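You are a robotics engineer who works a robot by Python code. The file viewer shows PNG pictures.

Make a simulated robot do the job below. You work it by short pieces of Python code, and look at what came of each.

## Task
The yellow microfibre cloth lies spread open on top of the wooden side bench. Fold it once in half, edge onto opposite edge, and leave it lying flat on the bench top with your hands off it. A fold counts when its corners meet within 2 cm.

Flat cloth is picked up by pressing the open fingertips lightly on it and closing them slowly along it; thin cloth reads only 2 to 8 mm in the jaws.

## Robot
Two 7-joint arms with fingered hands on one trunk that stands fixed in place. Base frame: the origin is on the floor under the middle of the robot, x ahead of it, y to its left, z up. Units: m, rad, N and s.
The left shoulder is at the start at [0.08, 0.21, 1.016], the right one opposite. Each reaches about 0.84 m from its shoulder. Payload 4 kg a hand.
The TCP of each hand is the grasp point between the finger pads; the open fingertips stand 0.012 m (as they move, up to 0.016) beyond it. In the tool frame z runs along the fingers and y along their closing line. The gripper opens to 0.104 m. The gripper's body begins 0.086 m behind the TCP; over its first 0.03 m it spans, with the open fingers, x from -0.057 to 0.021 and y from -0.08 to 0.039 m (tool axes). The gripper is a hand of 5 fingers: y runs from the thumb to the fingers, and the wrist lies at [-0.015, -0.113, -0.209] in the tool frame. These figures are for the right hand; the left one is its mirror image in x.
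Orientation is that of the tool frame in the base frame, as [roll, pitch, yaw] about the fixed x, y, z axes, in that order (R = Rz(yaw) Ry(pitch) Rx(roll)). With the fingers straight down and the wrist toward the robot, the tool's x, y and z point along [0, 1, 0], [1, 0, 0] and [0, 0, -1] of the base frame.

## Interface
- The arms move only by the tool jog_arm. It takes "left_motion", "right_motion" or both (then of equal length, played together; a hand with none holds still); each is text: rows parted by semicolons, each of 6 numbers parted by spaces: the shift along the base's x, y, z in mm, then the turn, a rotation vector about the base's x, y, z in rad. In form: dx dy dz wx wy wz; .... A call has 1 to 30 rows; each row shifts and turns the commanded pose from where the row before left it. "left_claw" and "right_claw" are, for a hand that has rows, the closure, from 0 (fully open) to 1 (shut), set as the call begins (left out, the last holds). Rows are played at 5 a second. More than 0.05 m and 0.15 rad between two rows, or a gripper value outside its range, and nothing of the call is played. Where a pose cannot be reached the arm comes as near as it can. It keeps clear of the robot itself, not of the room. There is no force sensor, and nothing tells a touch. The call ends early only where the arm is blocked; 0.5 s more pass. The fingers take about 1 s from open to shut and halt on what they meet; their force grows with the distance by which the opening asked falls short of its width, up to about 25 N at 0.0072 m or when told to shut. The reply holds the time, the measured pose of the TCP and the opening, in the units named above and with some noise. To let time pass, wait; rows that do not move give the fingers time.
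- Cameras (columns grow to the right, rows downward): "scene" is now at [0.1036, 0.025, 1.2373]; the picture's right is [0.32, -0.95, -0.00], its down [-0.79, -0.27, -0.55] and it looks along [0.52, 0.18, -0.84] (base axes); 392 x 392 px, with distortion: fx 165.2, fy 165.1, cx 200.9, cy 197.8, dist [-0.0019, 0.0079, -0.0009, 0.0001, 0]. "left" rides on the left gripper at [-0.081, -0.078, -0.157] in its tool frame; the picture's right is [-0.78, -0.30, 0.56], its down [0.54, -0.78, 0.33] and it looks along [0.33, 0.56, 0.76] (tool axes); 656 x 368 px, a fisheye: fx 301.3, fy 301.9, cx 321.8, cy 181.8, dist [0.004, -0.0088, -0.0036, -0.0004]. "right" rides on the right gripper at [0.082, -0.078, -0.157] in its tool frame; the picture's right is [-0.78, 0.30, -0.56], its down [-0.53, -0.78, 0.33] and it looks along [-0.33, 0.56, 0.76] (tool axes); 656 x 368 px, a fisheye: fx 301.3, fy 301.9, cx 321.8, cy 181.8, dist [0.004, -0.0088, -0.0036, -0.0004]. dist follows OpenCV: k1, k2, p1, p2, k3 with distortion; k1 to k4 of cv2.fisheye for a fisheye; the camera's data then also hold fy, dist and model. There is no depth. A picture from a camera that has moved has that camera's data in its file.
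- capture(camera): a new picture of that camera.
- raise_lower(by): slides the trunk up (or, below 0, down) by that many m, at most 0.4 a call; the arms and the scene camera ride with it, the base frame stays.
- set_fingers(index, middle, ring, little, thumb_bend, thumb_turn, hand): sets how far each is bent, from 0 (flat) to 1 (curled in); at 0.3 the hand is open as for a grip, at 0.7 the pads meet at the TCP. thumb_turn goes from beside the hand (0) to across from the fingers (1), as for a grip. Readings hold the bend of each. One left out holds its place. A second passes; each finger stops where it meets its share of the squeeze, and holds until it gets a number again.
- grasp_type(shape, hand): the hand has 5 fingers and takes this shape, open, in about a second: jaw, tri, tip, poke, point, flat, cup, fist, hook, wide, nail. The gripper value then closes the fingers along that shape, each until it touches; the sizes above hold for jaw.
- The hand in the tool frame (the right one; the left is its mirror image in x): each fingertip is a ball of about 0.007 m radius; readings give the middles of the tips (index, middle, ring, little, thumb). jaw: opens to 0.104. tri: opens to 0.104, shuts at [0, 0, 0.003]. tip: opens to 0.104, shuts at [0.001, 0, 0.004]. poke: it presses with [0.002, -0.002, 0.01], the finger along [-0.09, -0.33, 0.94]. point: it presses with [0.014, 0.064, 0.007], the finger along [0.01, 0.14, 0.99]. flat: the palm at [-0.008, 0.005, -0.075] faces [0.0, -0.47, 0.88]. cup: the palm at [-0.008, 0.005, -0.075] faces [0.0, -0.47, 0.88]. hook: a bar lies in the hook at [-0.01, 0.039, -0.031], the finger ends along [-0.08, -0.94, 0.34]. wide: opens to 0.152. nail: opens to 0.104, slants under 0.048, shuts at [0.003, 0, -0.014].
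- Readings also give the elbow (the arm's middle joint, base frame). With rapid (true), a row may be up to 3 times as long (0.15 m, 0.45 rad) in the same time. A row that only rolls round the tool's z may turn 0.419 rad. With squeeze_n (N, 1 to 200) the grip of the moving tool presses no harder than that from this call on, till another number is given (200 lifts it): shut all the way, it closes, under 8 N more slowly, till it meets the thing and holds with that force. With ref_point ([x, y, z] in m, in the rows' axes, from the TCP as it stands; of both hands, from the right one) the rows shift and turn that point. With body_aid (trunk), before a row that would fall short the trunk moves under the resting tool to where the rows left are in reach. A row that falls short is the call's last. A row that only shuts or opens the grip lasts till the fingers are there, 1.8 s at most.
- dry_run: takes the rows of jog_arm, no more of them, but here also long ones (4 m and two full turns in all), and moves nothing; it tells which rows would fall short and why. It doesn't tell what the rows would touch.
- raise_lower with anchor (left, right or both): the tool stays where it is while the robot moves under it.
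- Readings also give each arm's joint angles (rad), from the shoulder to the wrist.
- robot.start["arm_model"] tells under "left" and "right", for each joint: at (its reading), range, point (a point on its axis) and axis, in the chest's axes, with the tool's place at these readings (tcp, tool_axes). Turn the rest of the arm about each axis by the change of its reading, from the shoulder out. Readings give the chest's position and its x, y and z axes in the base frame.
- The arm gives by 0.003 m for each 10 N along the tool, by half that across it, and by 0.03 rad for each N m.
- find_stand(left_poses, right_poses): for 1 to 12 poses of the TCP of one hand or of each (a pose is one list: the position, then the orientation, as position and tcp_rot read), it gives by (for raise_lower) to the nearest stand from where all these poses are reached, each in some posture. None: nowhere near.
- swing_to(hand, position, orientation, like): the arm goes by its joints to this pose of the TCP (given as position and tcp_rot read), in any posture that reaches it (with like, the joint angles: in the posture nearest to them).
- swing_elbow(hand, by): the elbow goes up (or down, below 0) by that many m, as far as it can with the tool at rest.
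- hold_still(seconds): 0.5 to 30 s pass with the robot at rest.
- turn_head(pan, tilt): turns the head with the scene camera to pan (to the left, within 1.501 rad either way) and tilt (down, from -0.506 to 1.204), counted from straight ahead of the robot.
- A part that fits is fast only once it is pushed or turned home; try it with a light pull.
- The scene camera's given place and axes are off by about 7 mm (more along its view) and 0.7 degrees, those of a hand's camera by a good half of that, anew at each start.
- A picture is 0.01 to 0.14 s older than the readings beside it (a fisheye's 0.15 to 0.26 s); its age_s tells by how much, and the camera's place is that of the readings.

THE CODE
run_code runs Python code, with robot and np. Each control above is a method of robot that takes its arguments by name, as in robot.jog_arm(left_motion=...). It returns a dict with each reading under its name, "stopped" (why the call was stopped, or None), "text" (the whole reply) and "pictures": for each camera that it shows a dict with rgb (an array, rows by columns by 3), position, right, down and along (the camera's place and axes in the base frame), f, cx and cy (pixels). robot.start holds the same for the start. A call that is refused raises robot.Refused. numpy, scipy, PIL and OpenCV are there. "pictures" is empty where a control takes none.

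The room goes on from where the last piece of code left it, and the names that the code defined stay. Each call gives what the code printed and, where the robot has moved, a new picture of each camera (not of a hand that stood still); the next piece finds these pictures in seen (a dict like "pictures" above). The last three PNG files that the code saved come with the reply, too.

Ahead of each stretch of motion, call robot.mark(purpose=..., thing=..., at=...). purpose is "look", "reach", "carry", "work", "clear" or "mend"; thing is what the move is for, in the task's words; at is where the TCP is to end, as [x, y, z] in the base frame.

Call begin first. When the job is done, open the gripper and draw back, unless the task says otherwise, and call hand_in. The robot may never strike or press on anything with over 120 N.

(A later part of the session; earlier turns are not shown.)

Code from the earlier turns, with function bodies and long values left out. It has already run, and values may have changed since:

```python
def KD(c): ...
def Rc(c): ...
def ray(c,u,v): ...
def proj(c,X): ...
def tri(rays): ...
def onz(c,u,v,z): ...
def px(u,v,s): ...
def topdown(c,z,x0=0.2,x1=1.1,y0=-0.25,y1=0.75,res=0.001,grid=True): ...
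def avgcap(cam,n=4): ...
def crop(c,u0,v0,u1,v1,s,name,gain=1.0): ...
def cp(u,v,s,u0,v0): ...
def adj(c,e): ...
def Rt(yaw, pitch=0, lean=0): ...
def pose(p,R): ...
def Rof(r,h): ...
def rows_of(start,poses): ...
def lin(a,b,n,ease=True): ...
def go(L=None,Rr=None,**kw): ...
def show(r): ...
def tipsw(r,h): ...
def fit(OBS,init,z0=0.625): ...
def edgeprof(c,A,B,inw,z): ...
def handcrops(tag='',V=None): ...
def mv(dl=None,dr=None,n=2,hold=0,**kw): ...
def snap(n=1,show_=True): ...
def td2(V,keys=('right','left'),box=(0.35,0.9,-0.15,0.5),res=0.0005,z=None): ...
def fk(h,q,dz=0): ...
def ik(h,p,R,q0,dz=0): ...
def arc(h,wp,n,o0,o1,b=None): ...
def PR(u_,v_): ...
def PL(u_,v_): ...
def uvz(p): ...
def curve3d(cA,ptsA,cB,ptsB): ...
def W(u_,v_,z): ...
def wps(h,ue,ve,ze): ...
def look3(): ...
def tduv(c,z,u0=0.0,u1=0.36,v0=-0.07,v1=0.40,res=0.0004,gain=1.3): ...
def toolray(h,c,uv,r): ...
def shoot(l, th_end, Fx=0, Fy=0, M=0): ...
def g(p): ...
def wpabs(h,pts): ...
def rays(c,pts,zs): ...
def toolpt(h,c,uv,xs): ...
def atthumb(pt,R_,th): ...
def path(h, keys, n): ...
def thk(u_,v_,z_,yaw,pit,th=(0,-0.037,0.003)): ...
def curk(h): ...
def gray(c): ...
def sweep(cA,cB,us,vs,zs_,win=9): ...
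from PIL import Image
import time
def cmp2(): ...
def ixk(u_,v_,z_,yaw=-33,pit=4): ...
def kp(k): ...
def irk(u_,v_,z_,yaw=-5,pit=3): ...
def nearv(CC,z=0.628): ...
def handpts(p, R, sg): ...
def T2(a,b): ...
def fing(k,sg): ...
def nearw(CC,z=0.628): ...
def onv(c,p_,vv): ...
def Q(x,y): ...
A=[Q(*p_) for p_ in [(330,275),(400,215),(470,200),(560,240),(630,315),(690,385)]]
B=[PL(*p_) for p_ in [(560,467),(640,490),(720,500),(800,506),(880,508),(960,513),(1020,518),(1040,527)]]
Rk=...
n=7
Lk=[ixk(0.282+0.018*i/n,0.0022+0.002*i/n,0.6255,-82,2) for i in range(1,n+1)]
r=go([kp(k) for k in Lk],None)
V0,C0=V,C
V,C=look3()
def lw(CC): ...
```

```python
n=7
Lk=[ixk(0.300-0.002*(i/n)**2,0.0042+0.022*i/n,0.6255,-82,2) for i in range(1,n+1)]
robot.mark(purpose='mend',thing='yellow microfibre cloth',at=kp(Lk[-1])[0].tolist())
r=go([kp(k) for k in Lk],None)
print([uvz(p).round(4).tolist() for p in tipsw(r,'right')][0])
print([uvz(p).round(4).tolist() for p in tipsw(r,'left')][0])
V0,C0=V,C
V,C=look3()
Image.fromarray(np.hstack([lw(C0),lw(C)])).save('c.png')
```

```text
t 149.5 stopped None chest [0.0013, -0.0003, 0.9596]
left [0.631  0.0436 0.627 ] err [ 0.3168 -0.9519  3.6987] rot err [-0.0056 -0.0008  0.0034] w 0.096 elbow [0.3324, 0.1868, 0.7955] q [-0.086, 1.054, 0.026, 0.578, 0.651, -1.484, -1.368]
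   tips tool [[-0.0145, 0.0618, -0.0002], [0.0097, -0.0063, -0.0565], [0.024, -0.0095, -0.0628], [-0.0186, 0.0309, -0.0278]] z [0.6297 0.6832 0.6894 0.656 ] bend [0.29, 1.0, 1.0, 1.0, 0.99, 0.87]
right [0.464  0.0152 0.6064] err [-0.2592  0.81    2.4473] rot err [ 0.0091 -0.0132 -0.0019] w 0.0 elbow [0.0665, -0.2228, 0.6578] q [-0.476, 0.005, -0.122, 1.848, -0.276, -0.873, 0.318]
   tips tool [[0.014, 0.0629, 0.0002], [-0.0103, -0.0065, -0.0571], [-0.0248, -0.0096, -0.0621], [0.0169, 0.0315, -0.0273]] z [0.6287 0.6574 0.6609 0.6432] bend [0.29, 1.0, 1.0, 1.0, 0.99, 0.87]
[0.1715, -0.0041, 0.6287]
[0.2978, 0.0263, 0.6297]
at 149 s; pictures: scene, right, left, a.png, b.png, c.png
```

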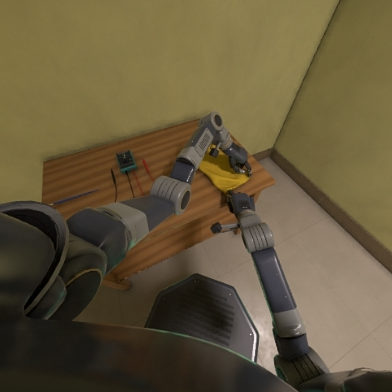

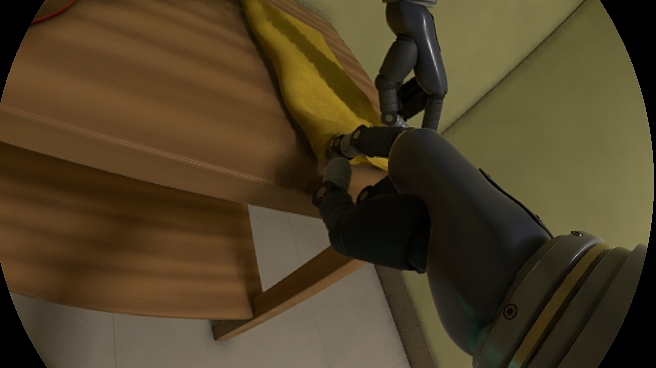

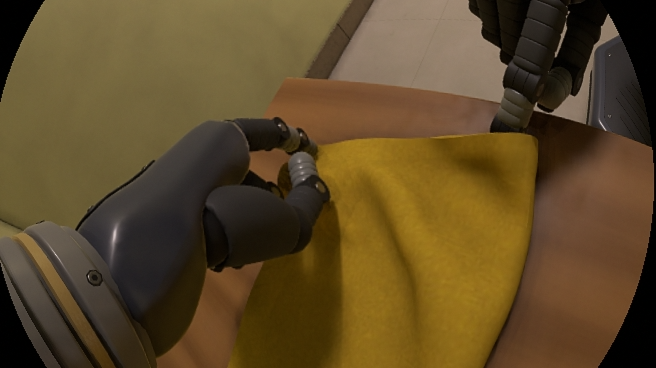

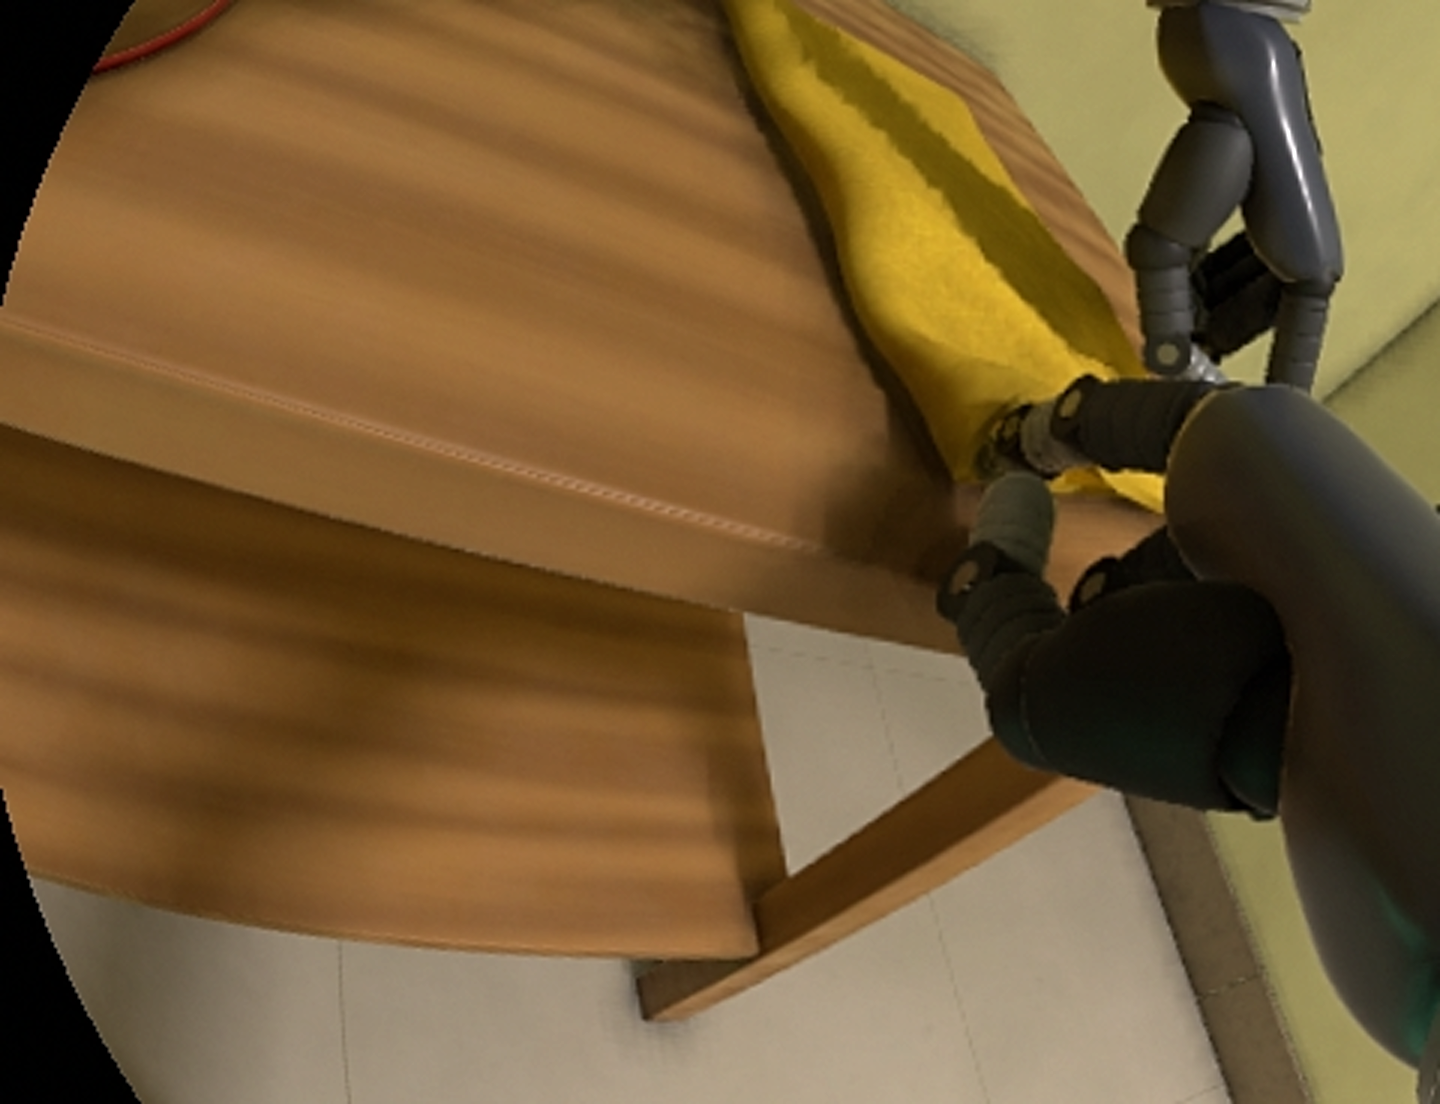

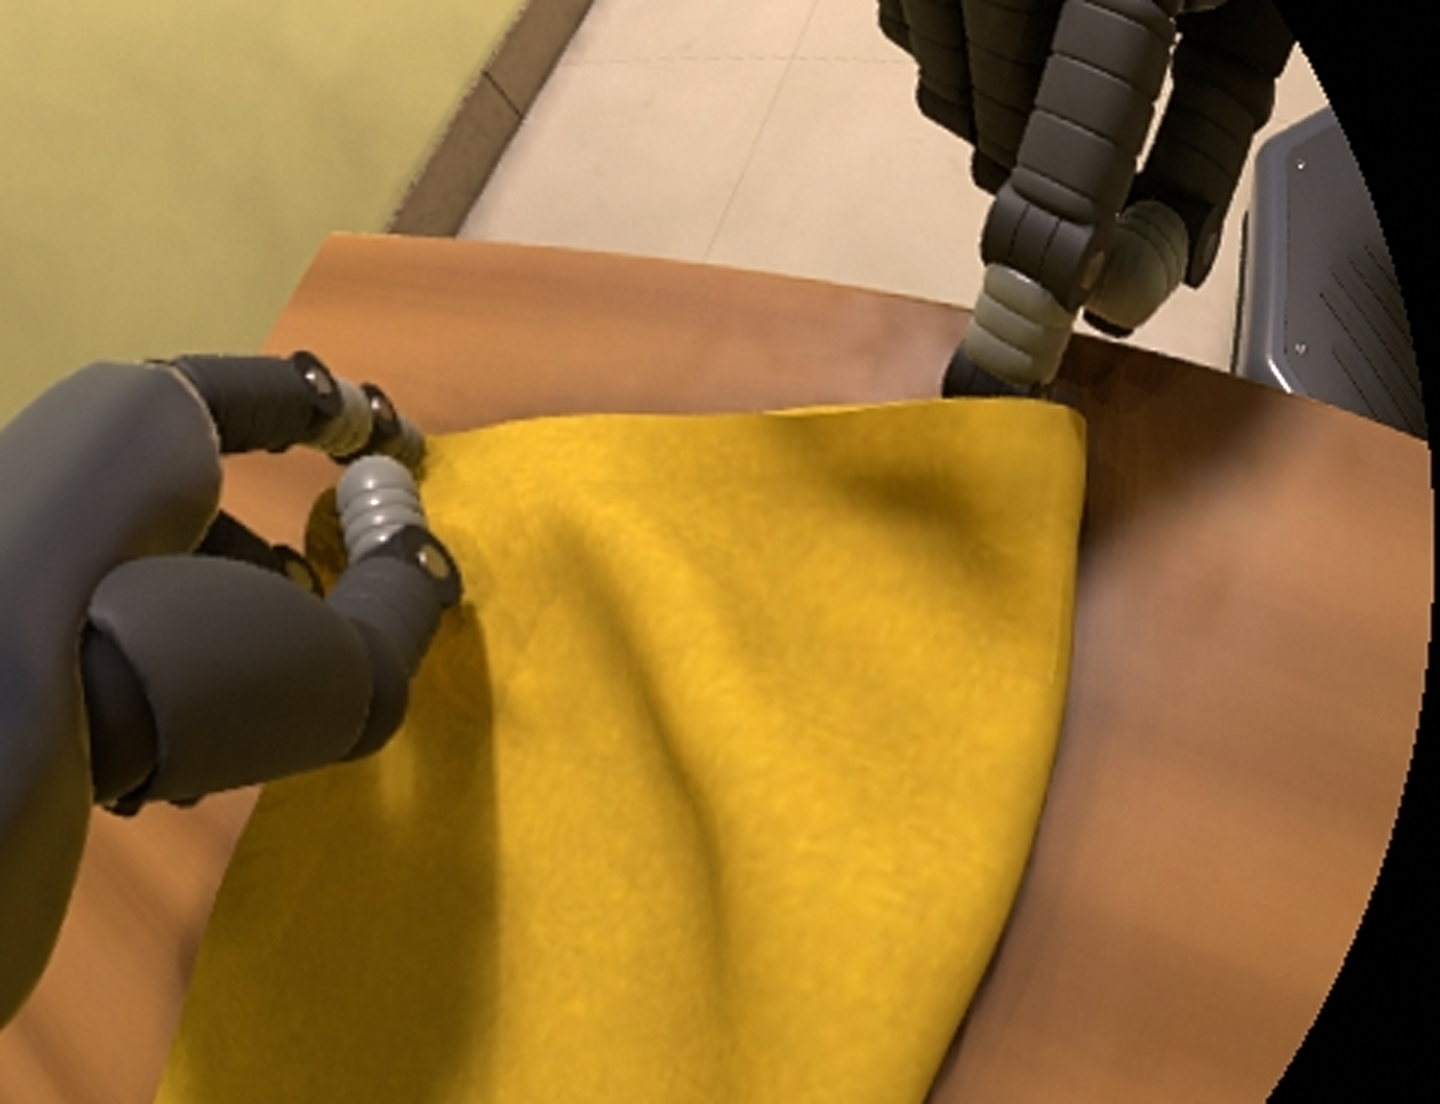

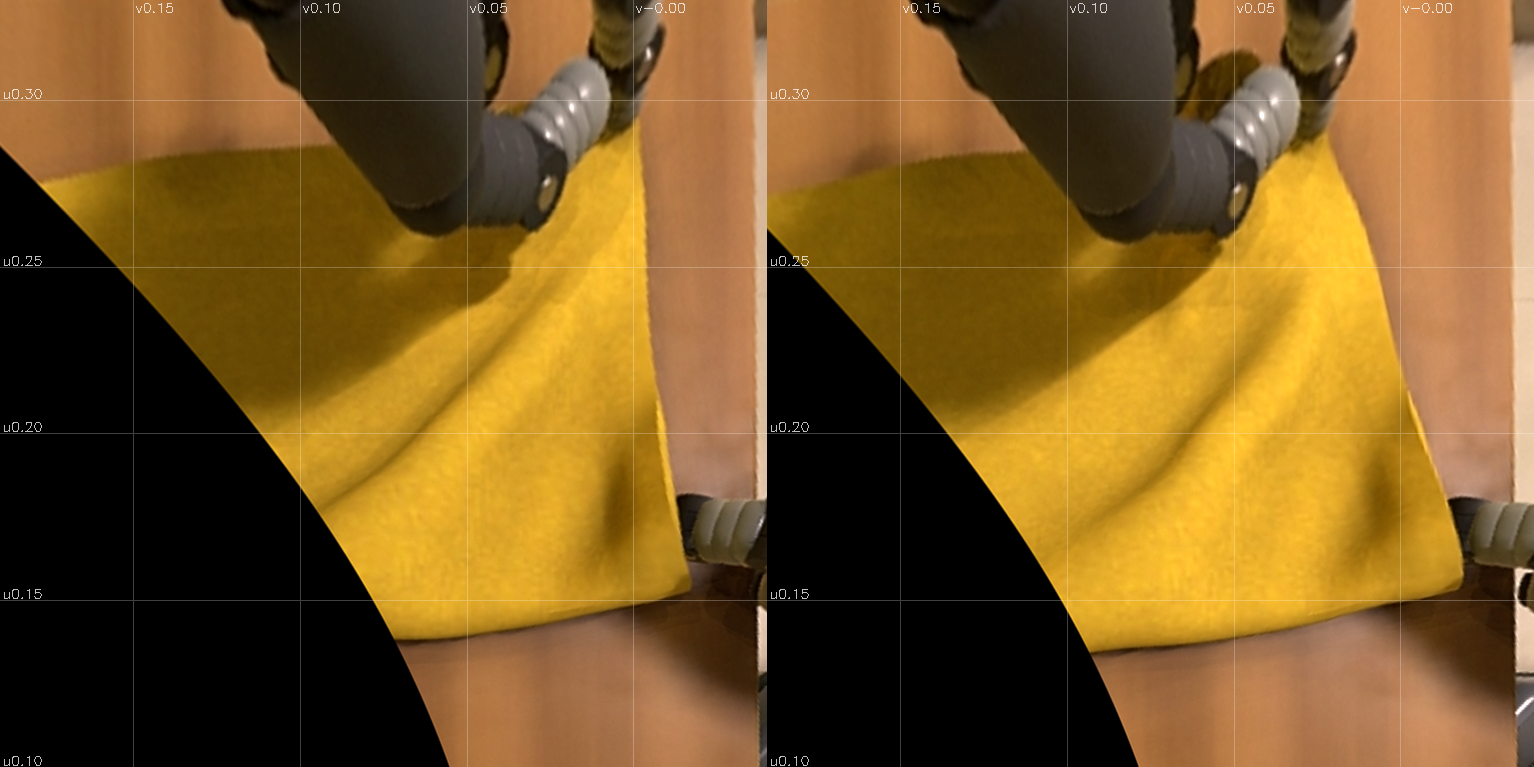

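```python
V,C=look3()
print(curk('left'),curk('right'))
```

```text
(np.float64(0.25620220464544596), np.float64(0.07535201075479465), np.float64(0.6233013317077424), np.float64(-82.0), np.float64(2.0)) (np.float64(0.1598503010719929), np.float64(-0.06365517591398412), np.float64(0.6039527309704829), np.float64(20.0), np.float64(19.999999999999993))
at 149 s; pictures: a.png, b.png, c.png
```

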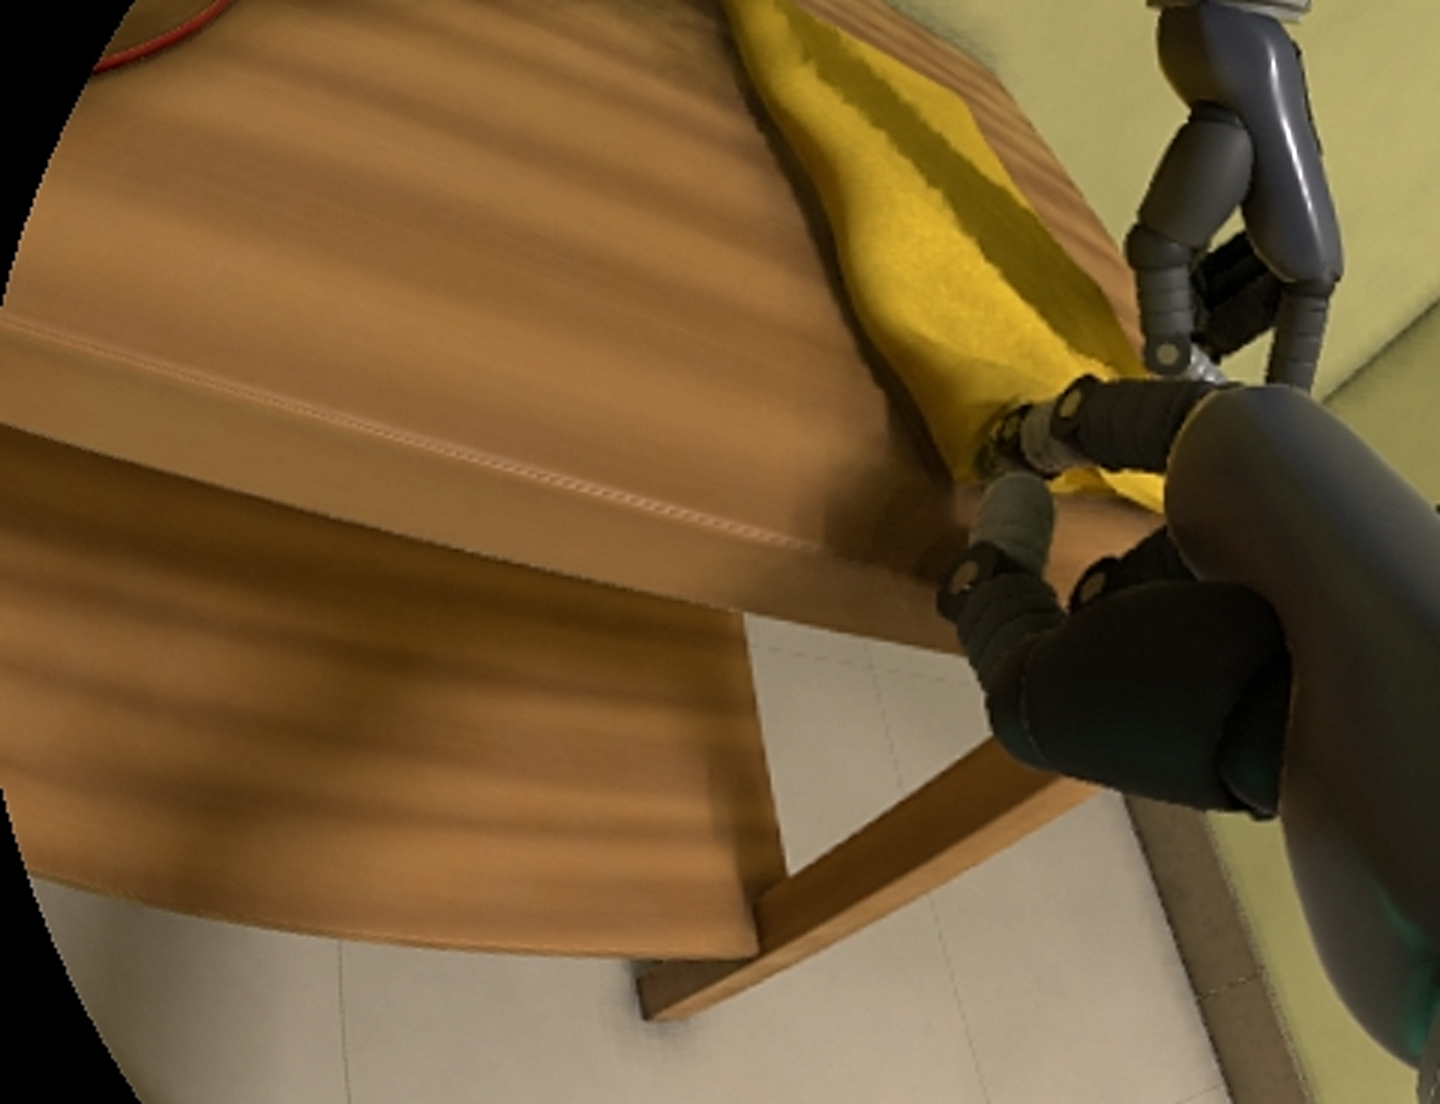

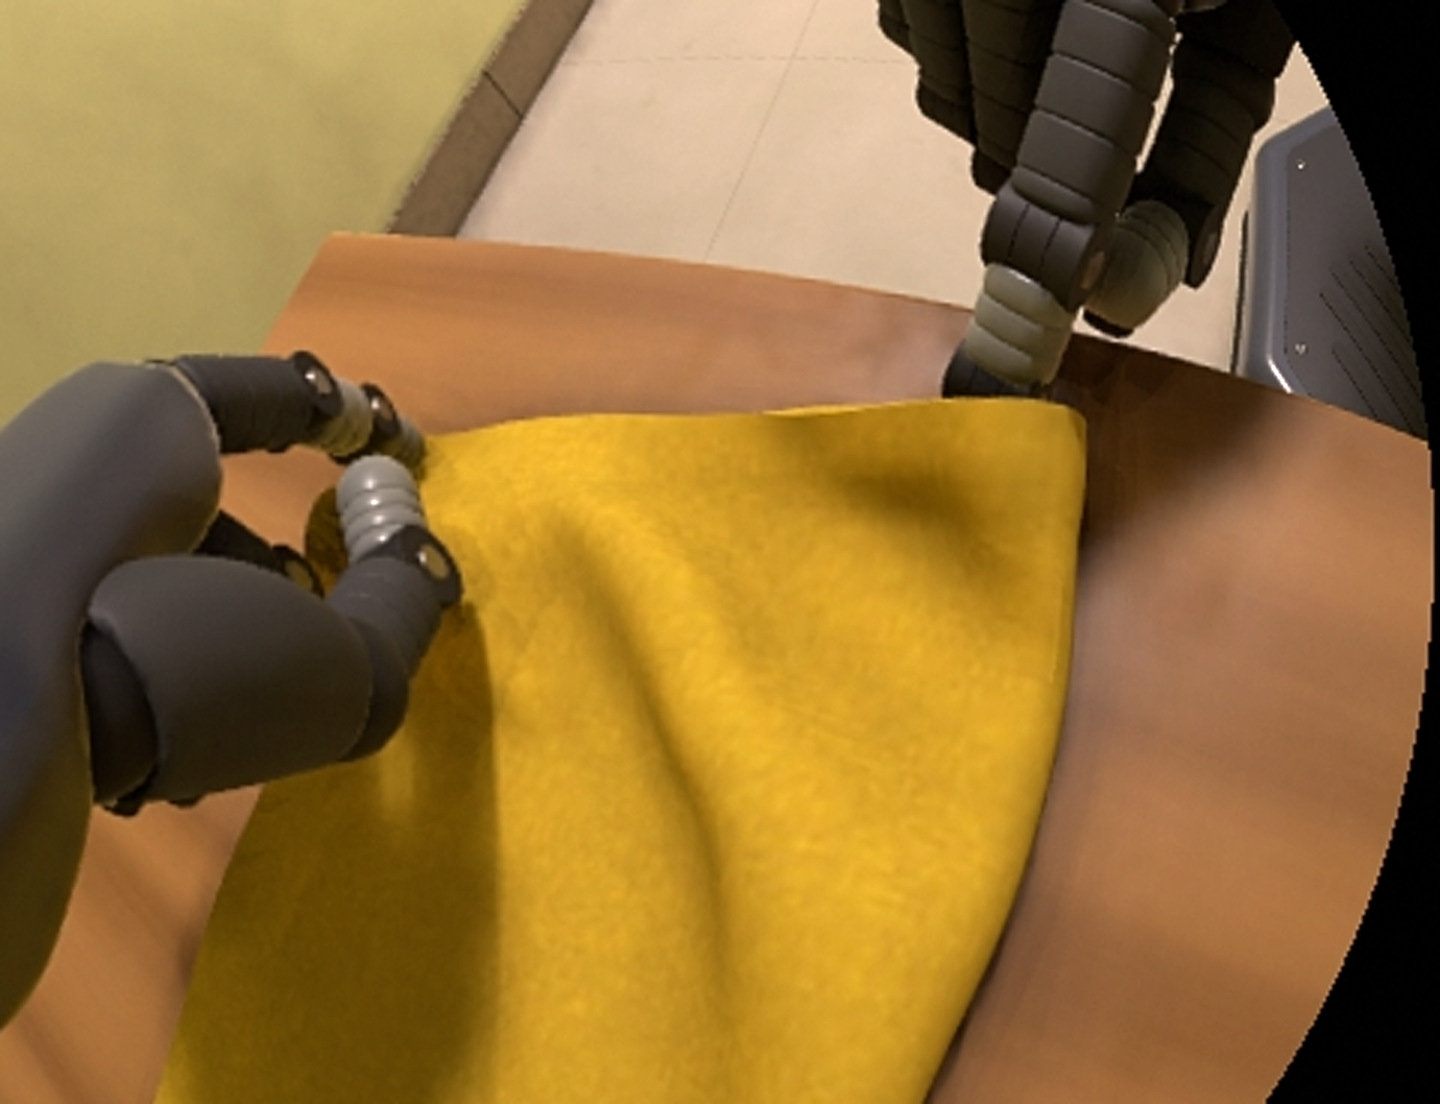

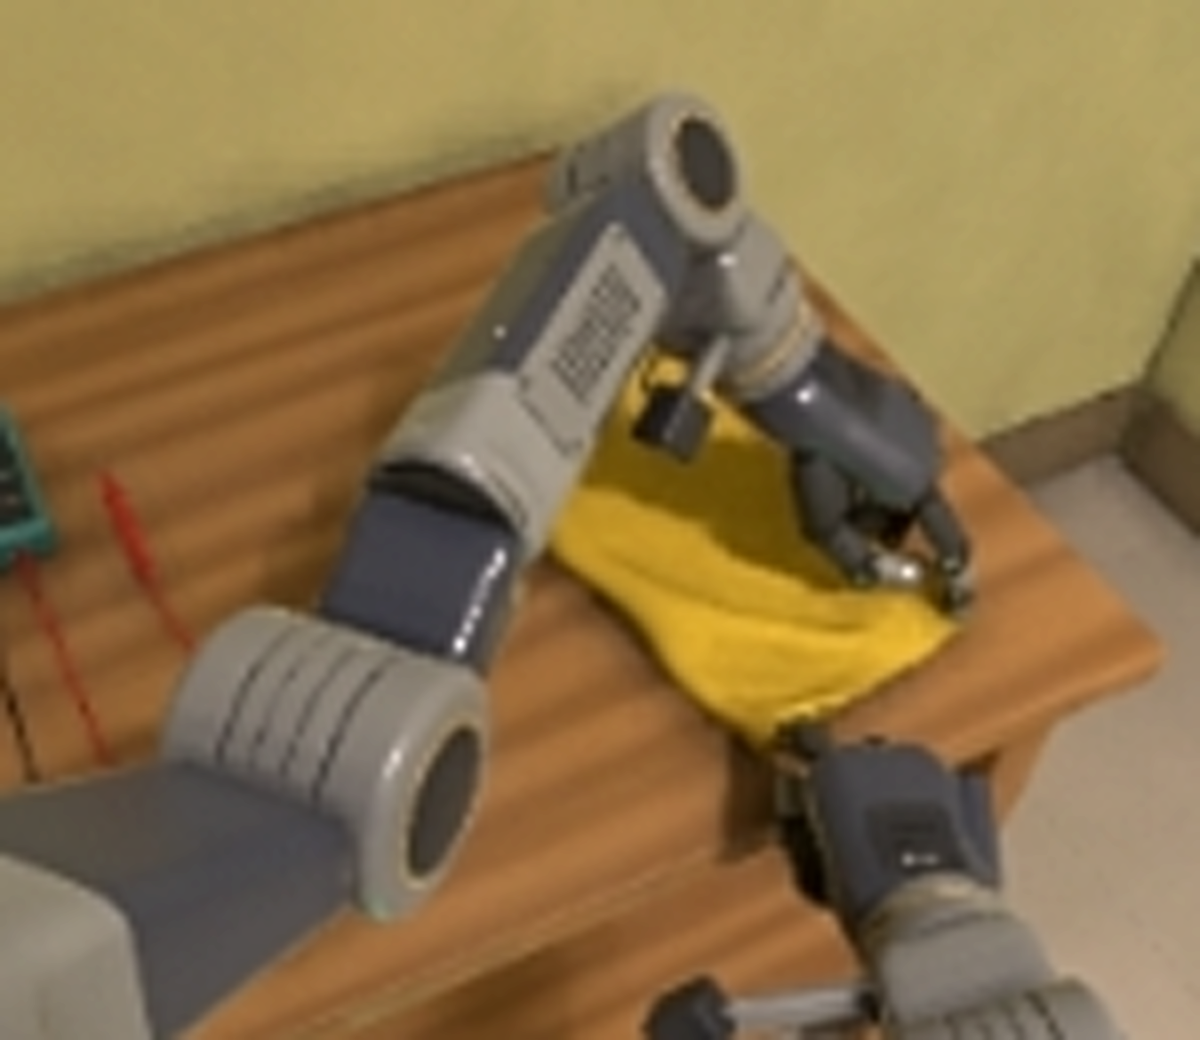

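```python
k1=ixk(0.298,0.0262,0.634,-82,2); k2=ixk(0.304,0.036,0.648,-82,2); k3=ixk(0.31,0.05,0.662,-82,2)
robot.mark(purpose='clear',thing='yellow microfibre cloth',at=[float(x) for x in kp(k3)[0]])
r=go(L=[kp(ixk(0.298,0.0262,0.629,-82,2)),kp(k1),kp(k2),kp(k3)])
time.sleep(1.0)
V,C=look3()
```

```text
t 150.8 stopped None chest [0.0016, -0.0002, 0.9595]
left [0.657  0.0529 0.6609] err [1.0024 0.0043 1.0987] rot err [-0.0048  0.0003  0.0024] w 0.096 elbow [0.3571, 0.1914, 0.8394] q [-0.065, 1.216, 0.026, 0.391, 0.648, -1.475, -1.396]
   tips tool [[-0.0143, 0.063, 0.0], [0.0097, -0.0063, -0.0565], [0.024, -0.0095, -0.0628], [-0.0186, 0.0309, -0.0278]] z [0.6634 0.7171 0.7233 0.6899] bend [0.29, 1.0, 1.0, 1.0, 0.99, 0.87]
right [0.4632 0.0148 0.6061] err [-1.0592  0.41    2.1473] rot err [ 0.0091 -0.0132  0.0001] w 0.096 elbow [0.0636, -0.2213, 0.6583] q [-0.476, 0.003, -0.122, 1.85, -0.274, -0.873, 0.316]
   tips tool [[0.0123, 0.0625, -0.0005], [-0.0103, -0.0065, -0.0571], [-0.0248, -0.0096, -0.0621], [0.0169, 0.0315, -0.0273]] z [0.6289 0.6571 0.6606 0.6429] bend [0.29, 1.0, 1.0, 1.0, 0.99, 0.87]
at 151 s; pictures: scene, right, left, a.png, b.png, c.png
```

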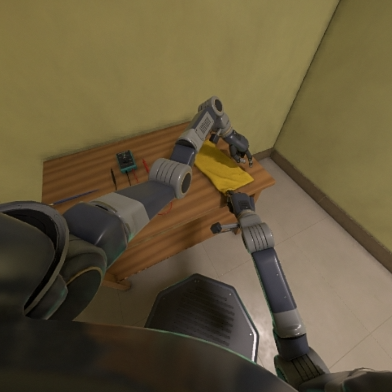

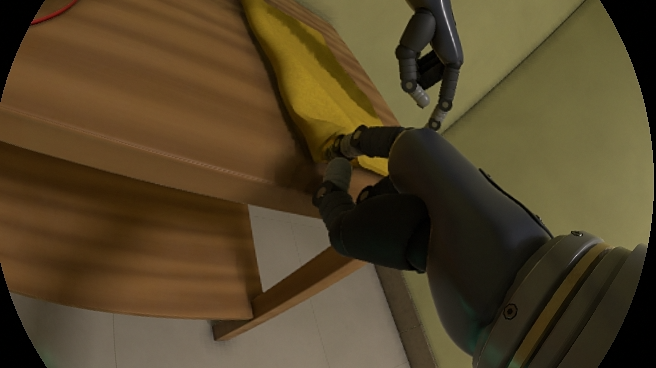

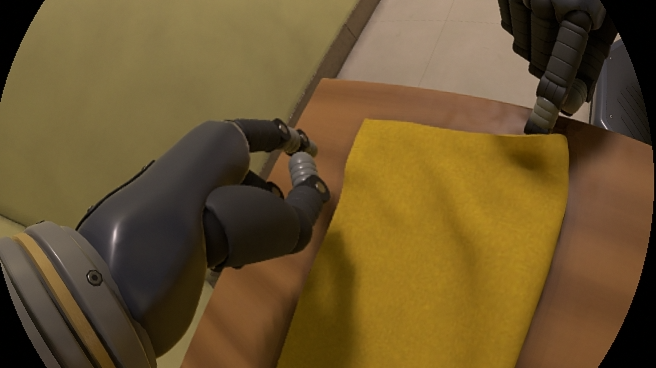

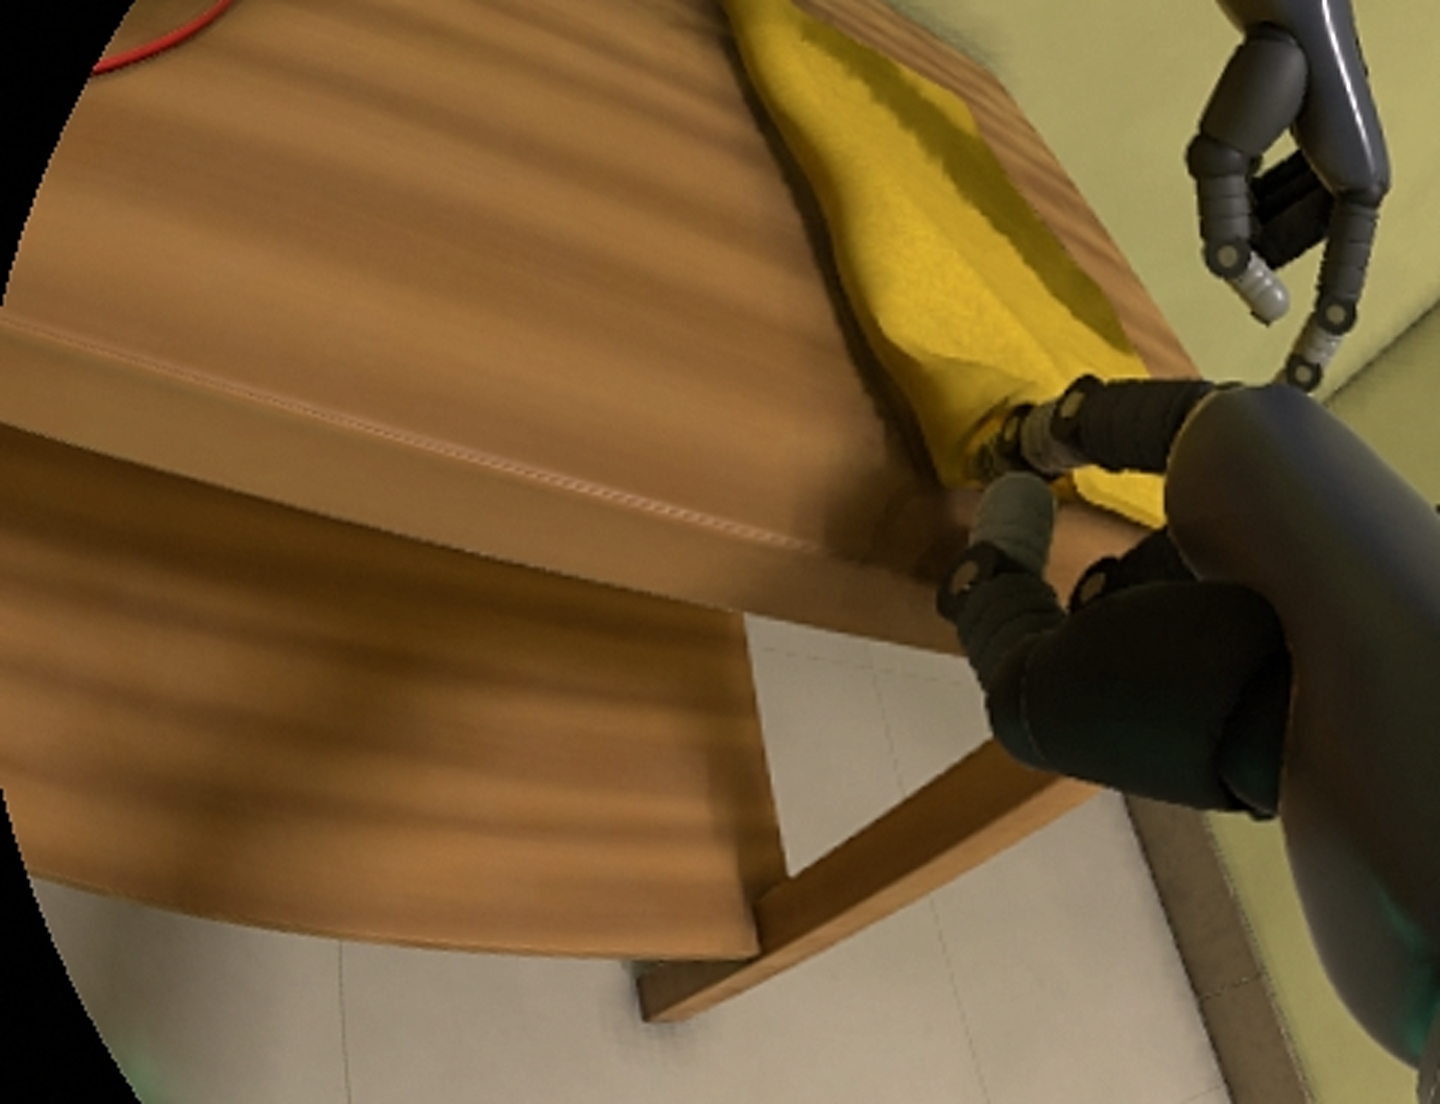

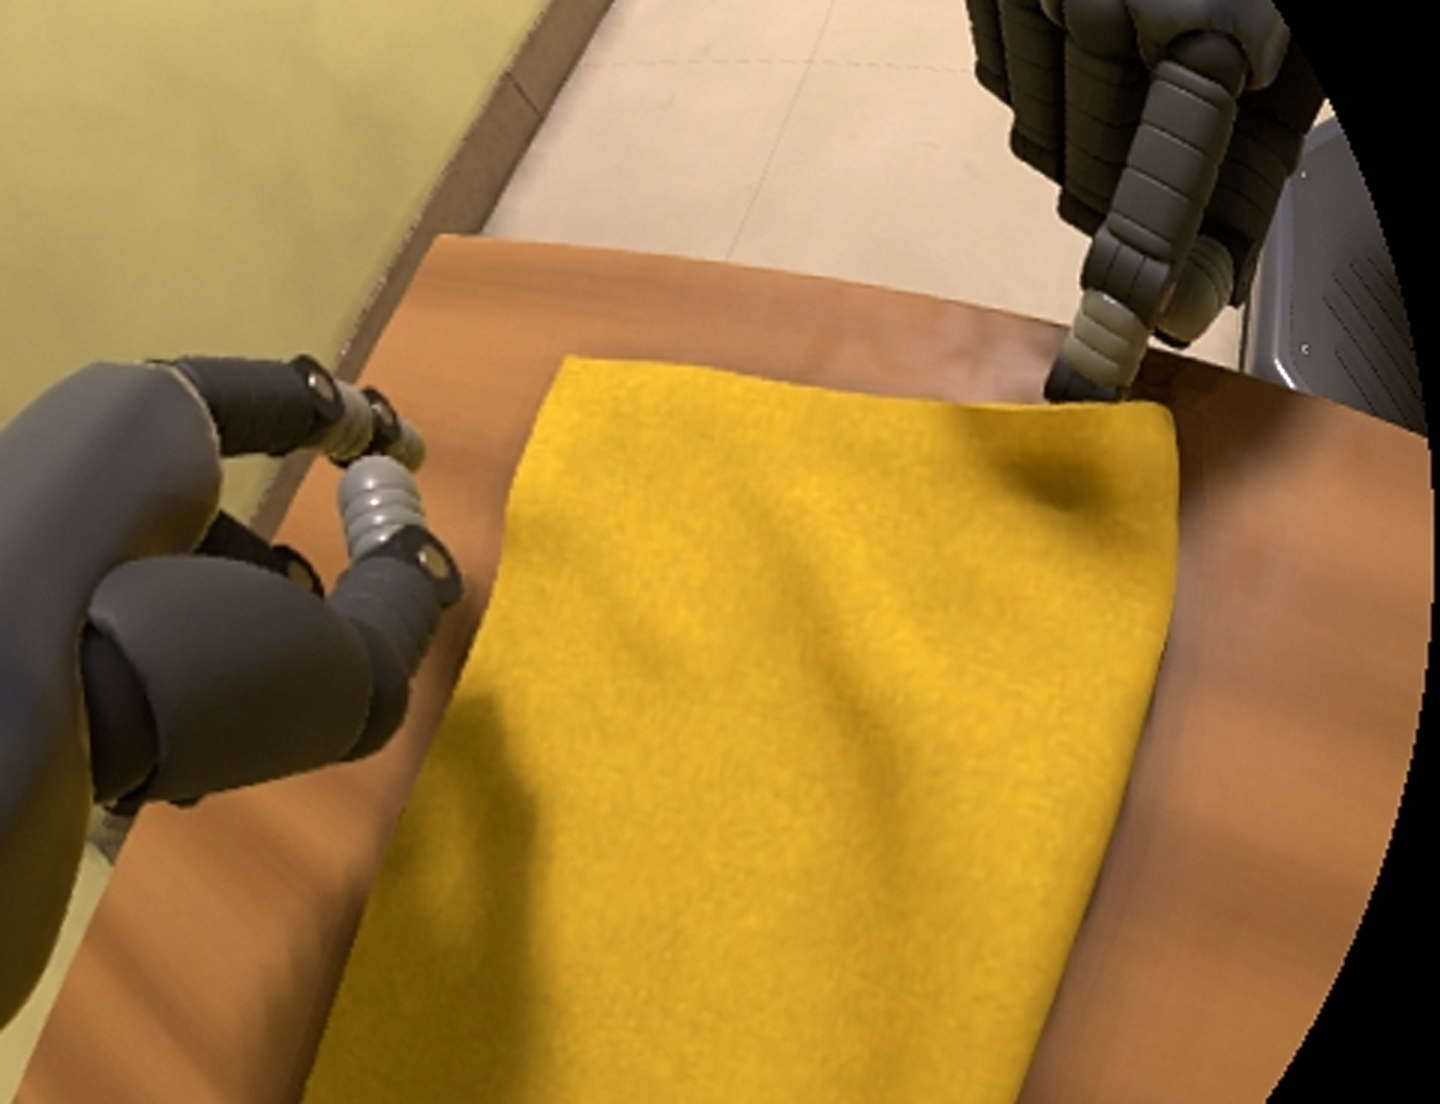

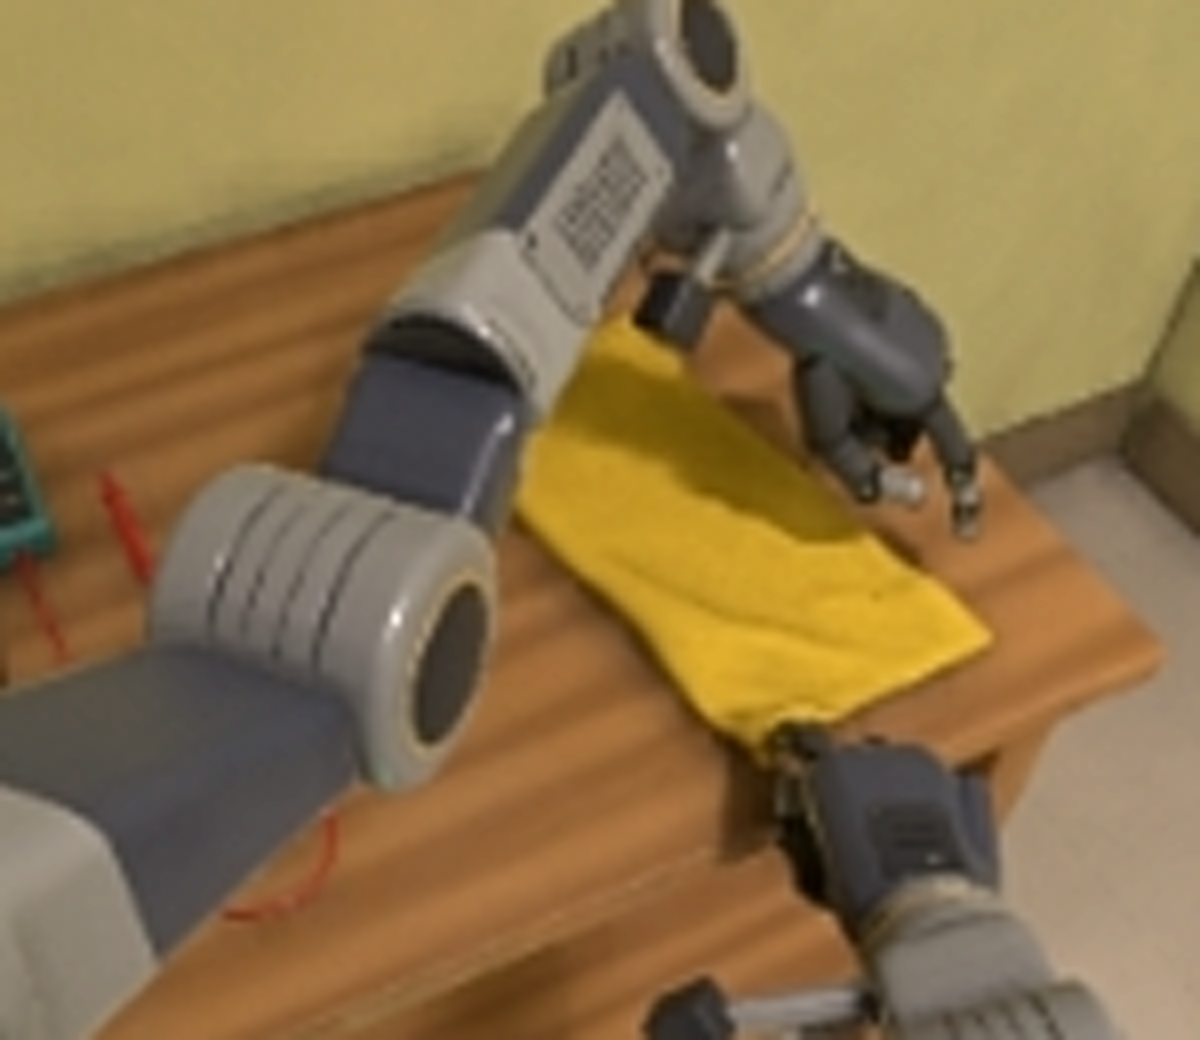

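```python
rays(C['left'],[PL(570,355),PL(1170,405)],[0.622,0.626,0.63,0.64])
Image.fromarray(lw(C)).save('a.png')
Image.fromarray(tduv(C['scene'],0.627,u0=0.08,u1=0.36,v0=-0.05,v1=0.38,res=0.0005,gain=1.4)).save('c.png')
crop(V['left'],300,90,470,230,7,'b.png',1.3)
```

```text
[[0.308, -0.0, 0.622], [0.305, 0.002, 0.626], [0.302, 0.004, 0.63], [0.293, 0.008, 0.64]]
   [[0.151, -0.025, 0.622], [0.151, -0.023, 0.626], [0.151, -0.021, 0.63], [0.151, -0.015, 0.64]]
at 151 s; pictures: a.png, c.png, b.png
```

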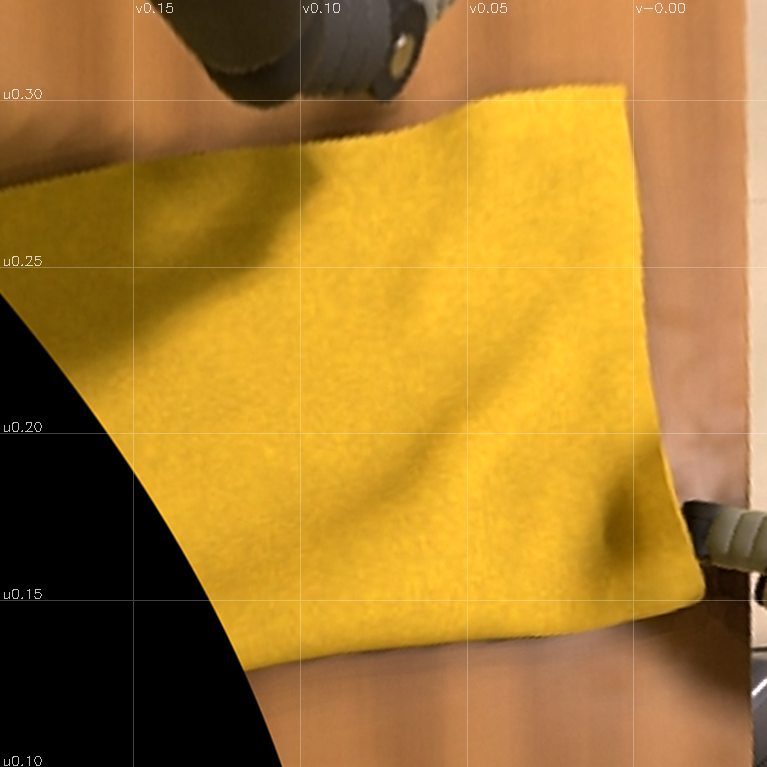

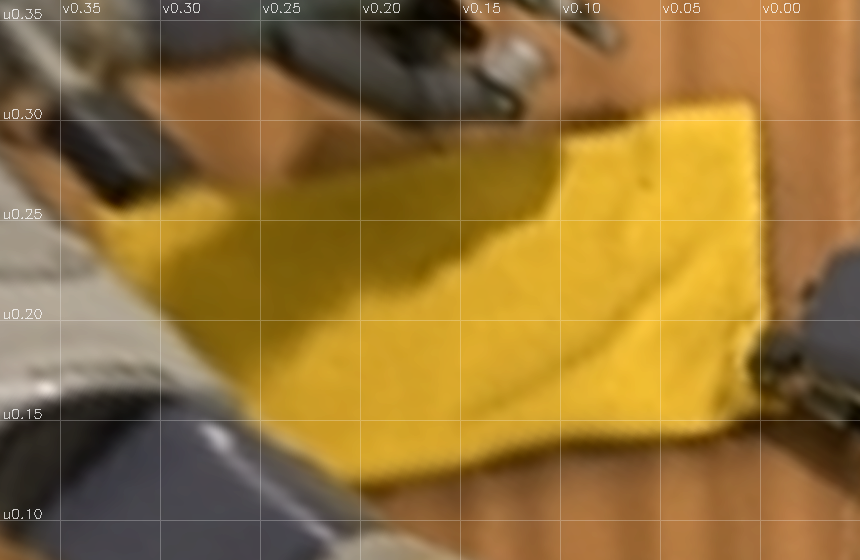

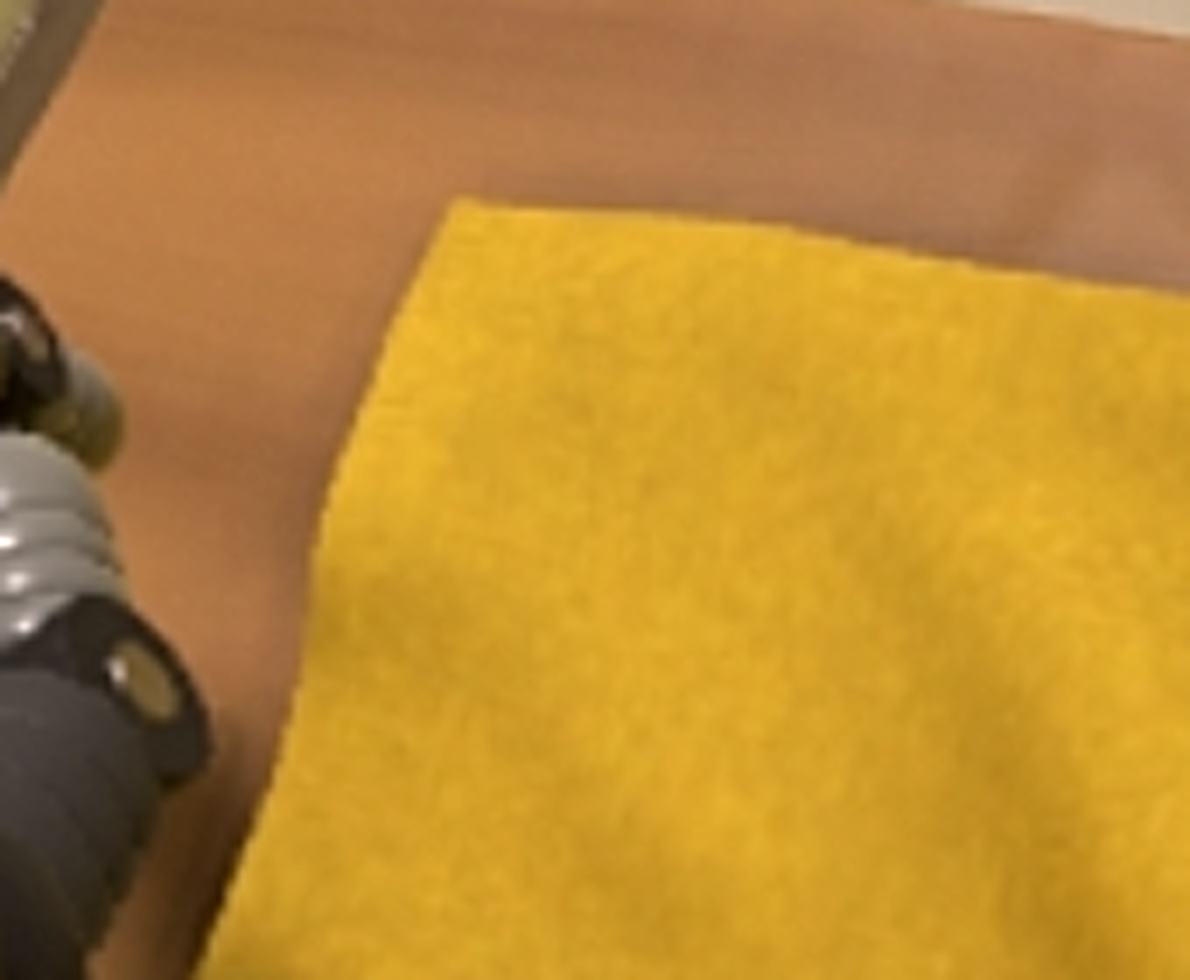

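```python
ks=[irk(0.172,-0.004,0.629,20,20),irk(0.172,-0.006,0.6325,20,20),irk(0.173,-0.014,0.633,20,20),irk(0.175,-0.026,0.634,20,20),irk(0.18,-0.04,0.636,20,20),irk(0.185,-0.052,0.638,20,20)]
robot.mark(purpose='clear',thing='yellow microfibre cloth',at=[float(x) for x in kp(ks[-1])[0]])
r=go(Rr=[kp(k) for k in ks])
time.sleep(1.0)
V,C=look3()
print(uvz(C['right']['position']),uvz(C['left']['position']))
```

```text
t 152.5 stopped None chest [0.0024, 0.0, 0.9594]
left [0.6572 0.0528 0.6605] err [ 1.2024 -0.0957  0.6987] rot err [-0.0045 -0.0016  0.0024] w 0.096 elbow [0.3571, 0.1914, 0.8394] q [-0.065, 1.215, 0.026, 0.396, 0.648, -1.475, -1.395]
   tips tool [[-0.0143, 0.063, 0.0], [0.0097, -0.0063, -0.0565], [0.024, -0.0095, -0.0628], [-0.0186, 0.0309, -0.0278]] z [0.663  0.7167 0.7229 0.6895] bend [0.29, 1.0, 1.0, 1.0, 0.99, 0.87]
right [ 0.4395 -0.0284  0.6162] err [-0.0105  0.3435 -0.2527] rot err [ 0.0025 -0.0039 -0.0009] w 0.0 elbow [0.0275, -0.2346, 0.6625] q [-0.429, -0.126, -0.066, 2.005, -0.164, -0.89, 0.176]
   tips tool [[0.0132, 0.0618, -0.0003], [-0.0103, -0.0065, -0.0571], [-0.0248, -0.0096, -0.0621], [0.0169, 0.0315, -0.0273]] z [0.6379 0.6675 0.6711 0.6527] bend [0.29, 1.0, 1.0, 1.0, 0.99, 0.87]
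[ 0.0431 -0.1923  0.7388] [0.1517 0.0853 0.8089]
at 152 s; pictures: scene, right, a.png, b.png, c.png
```

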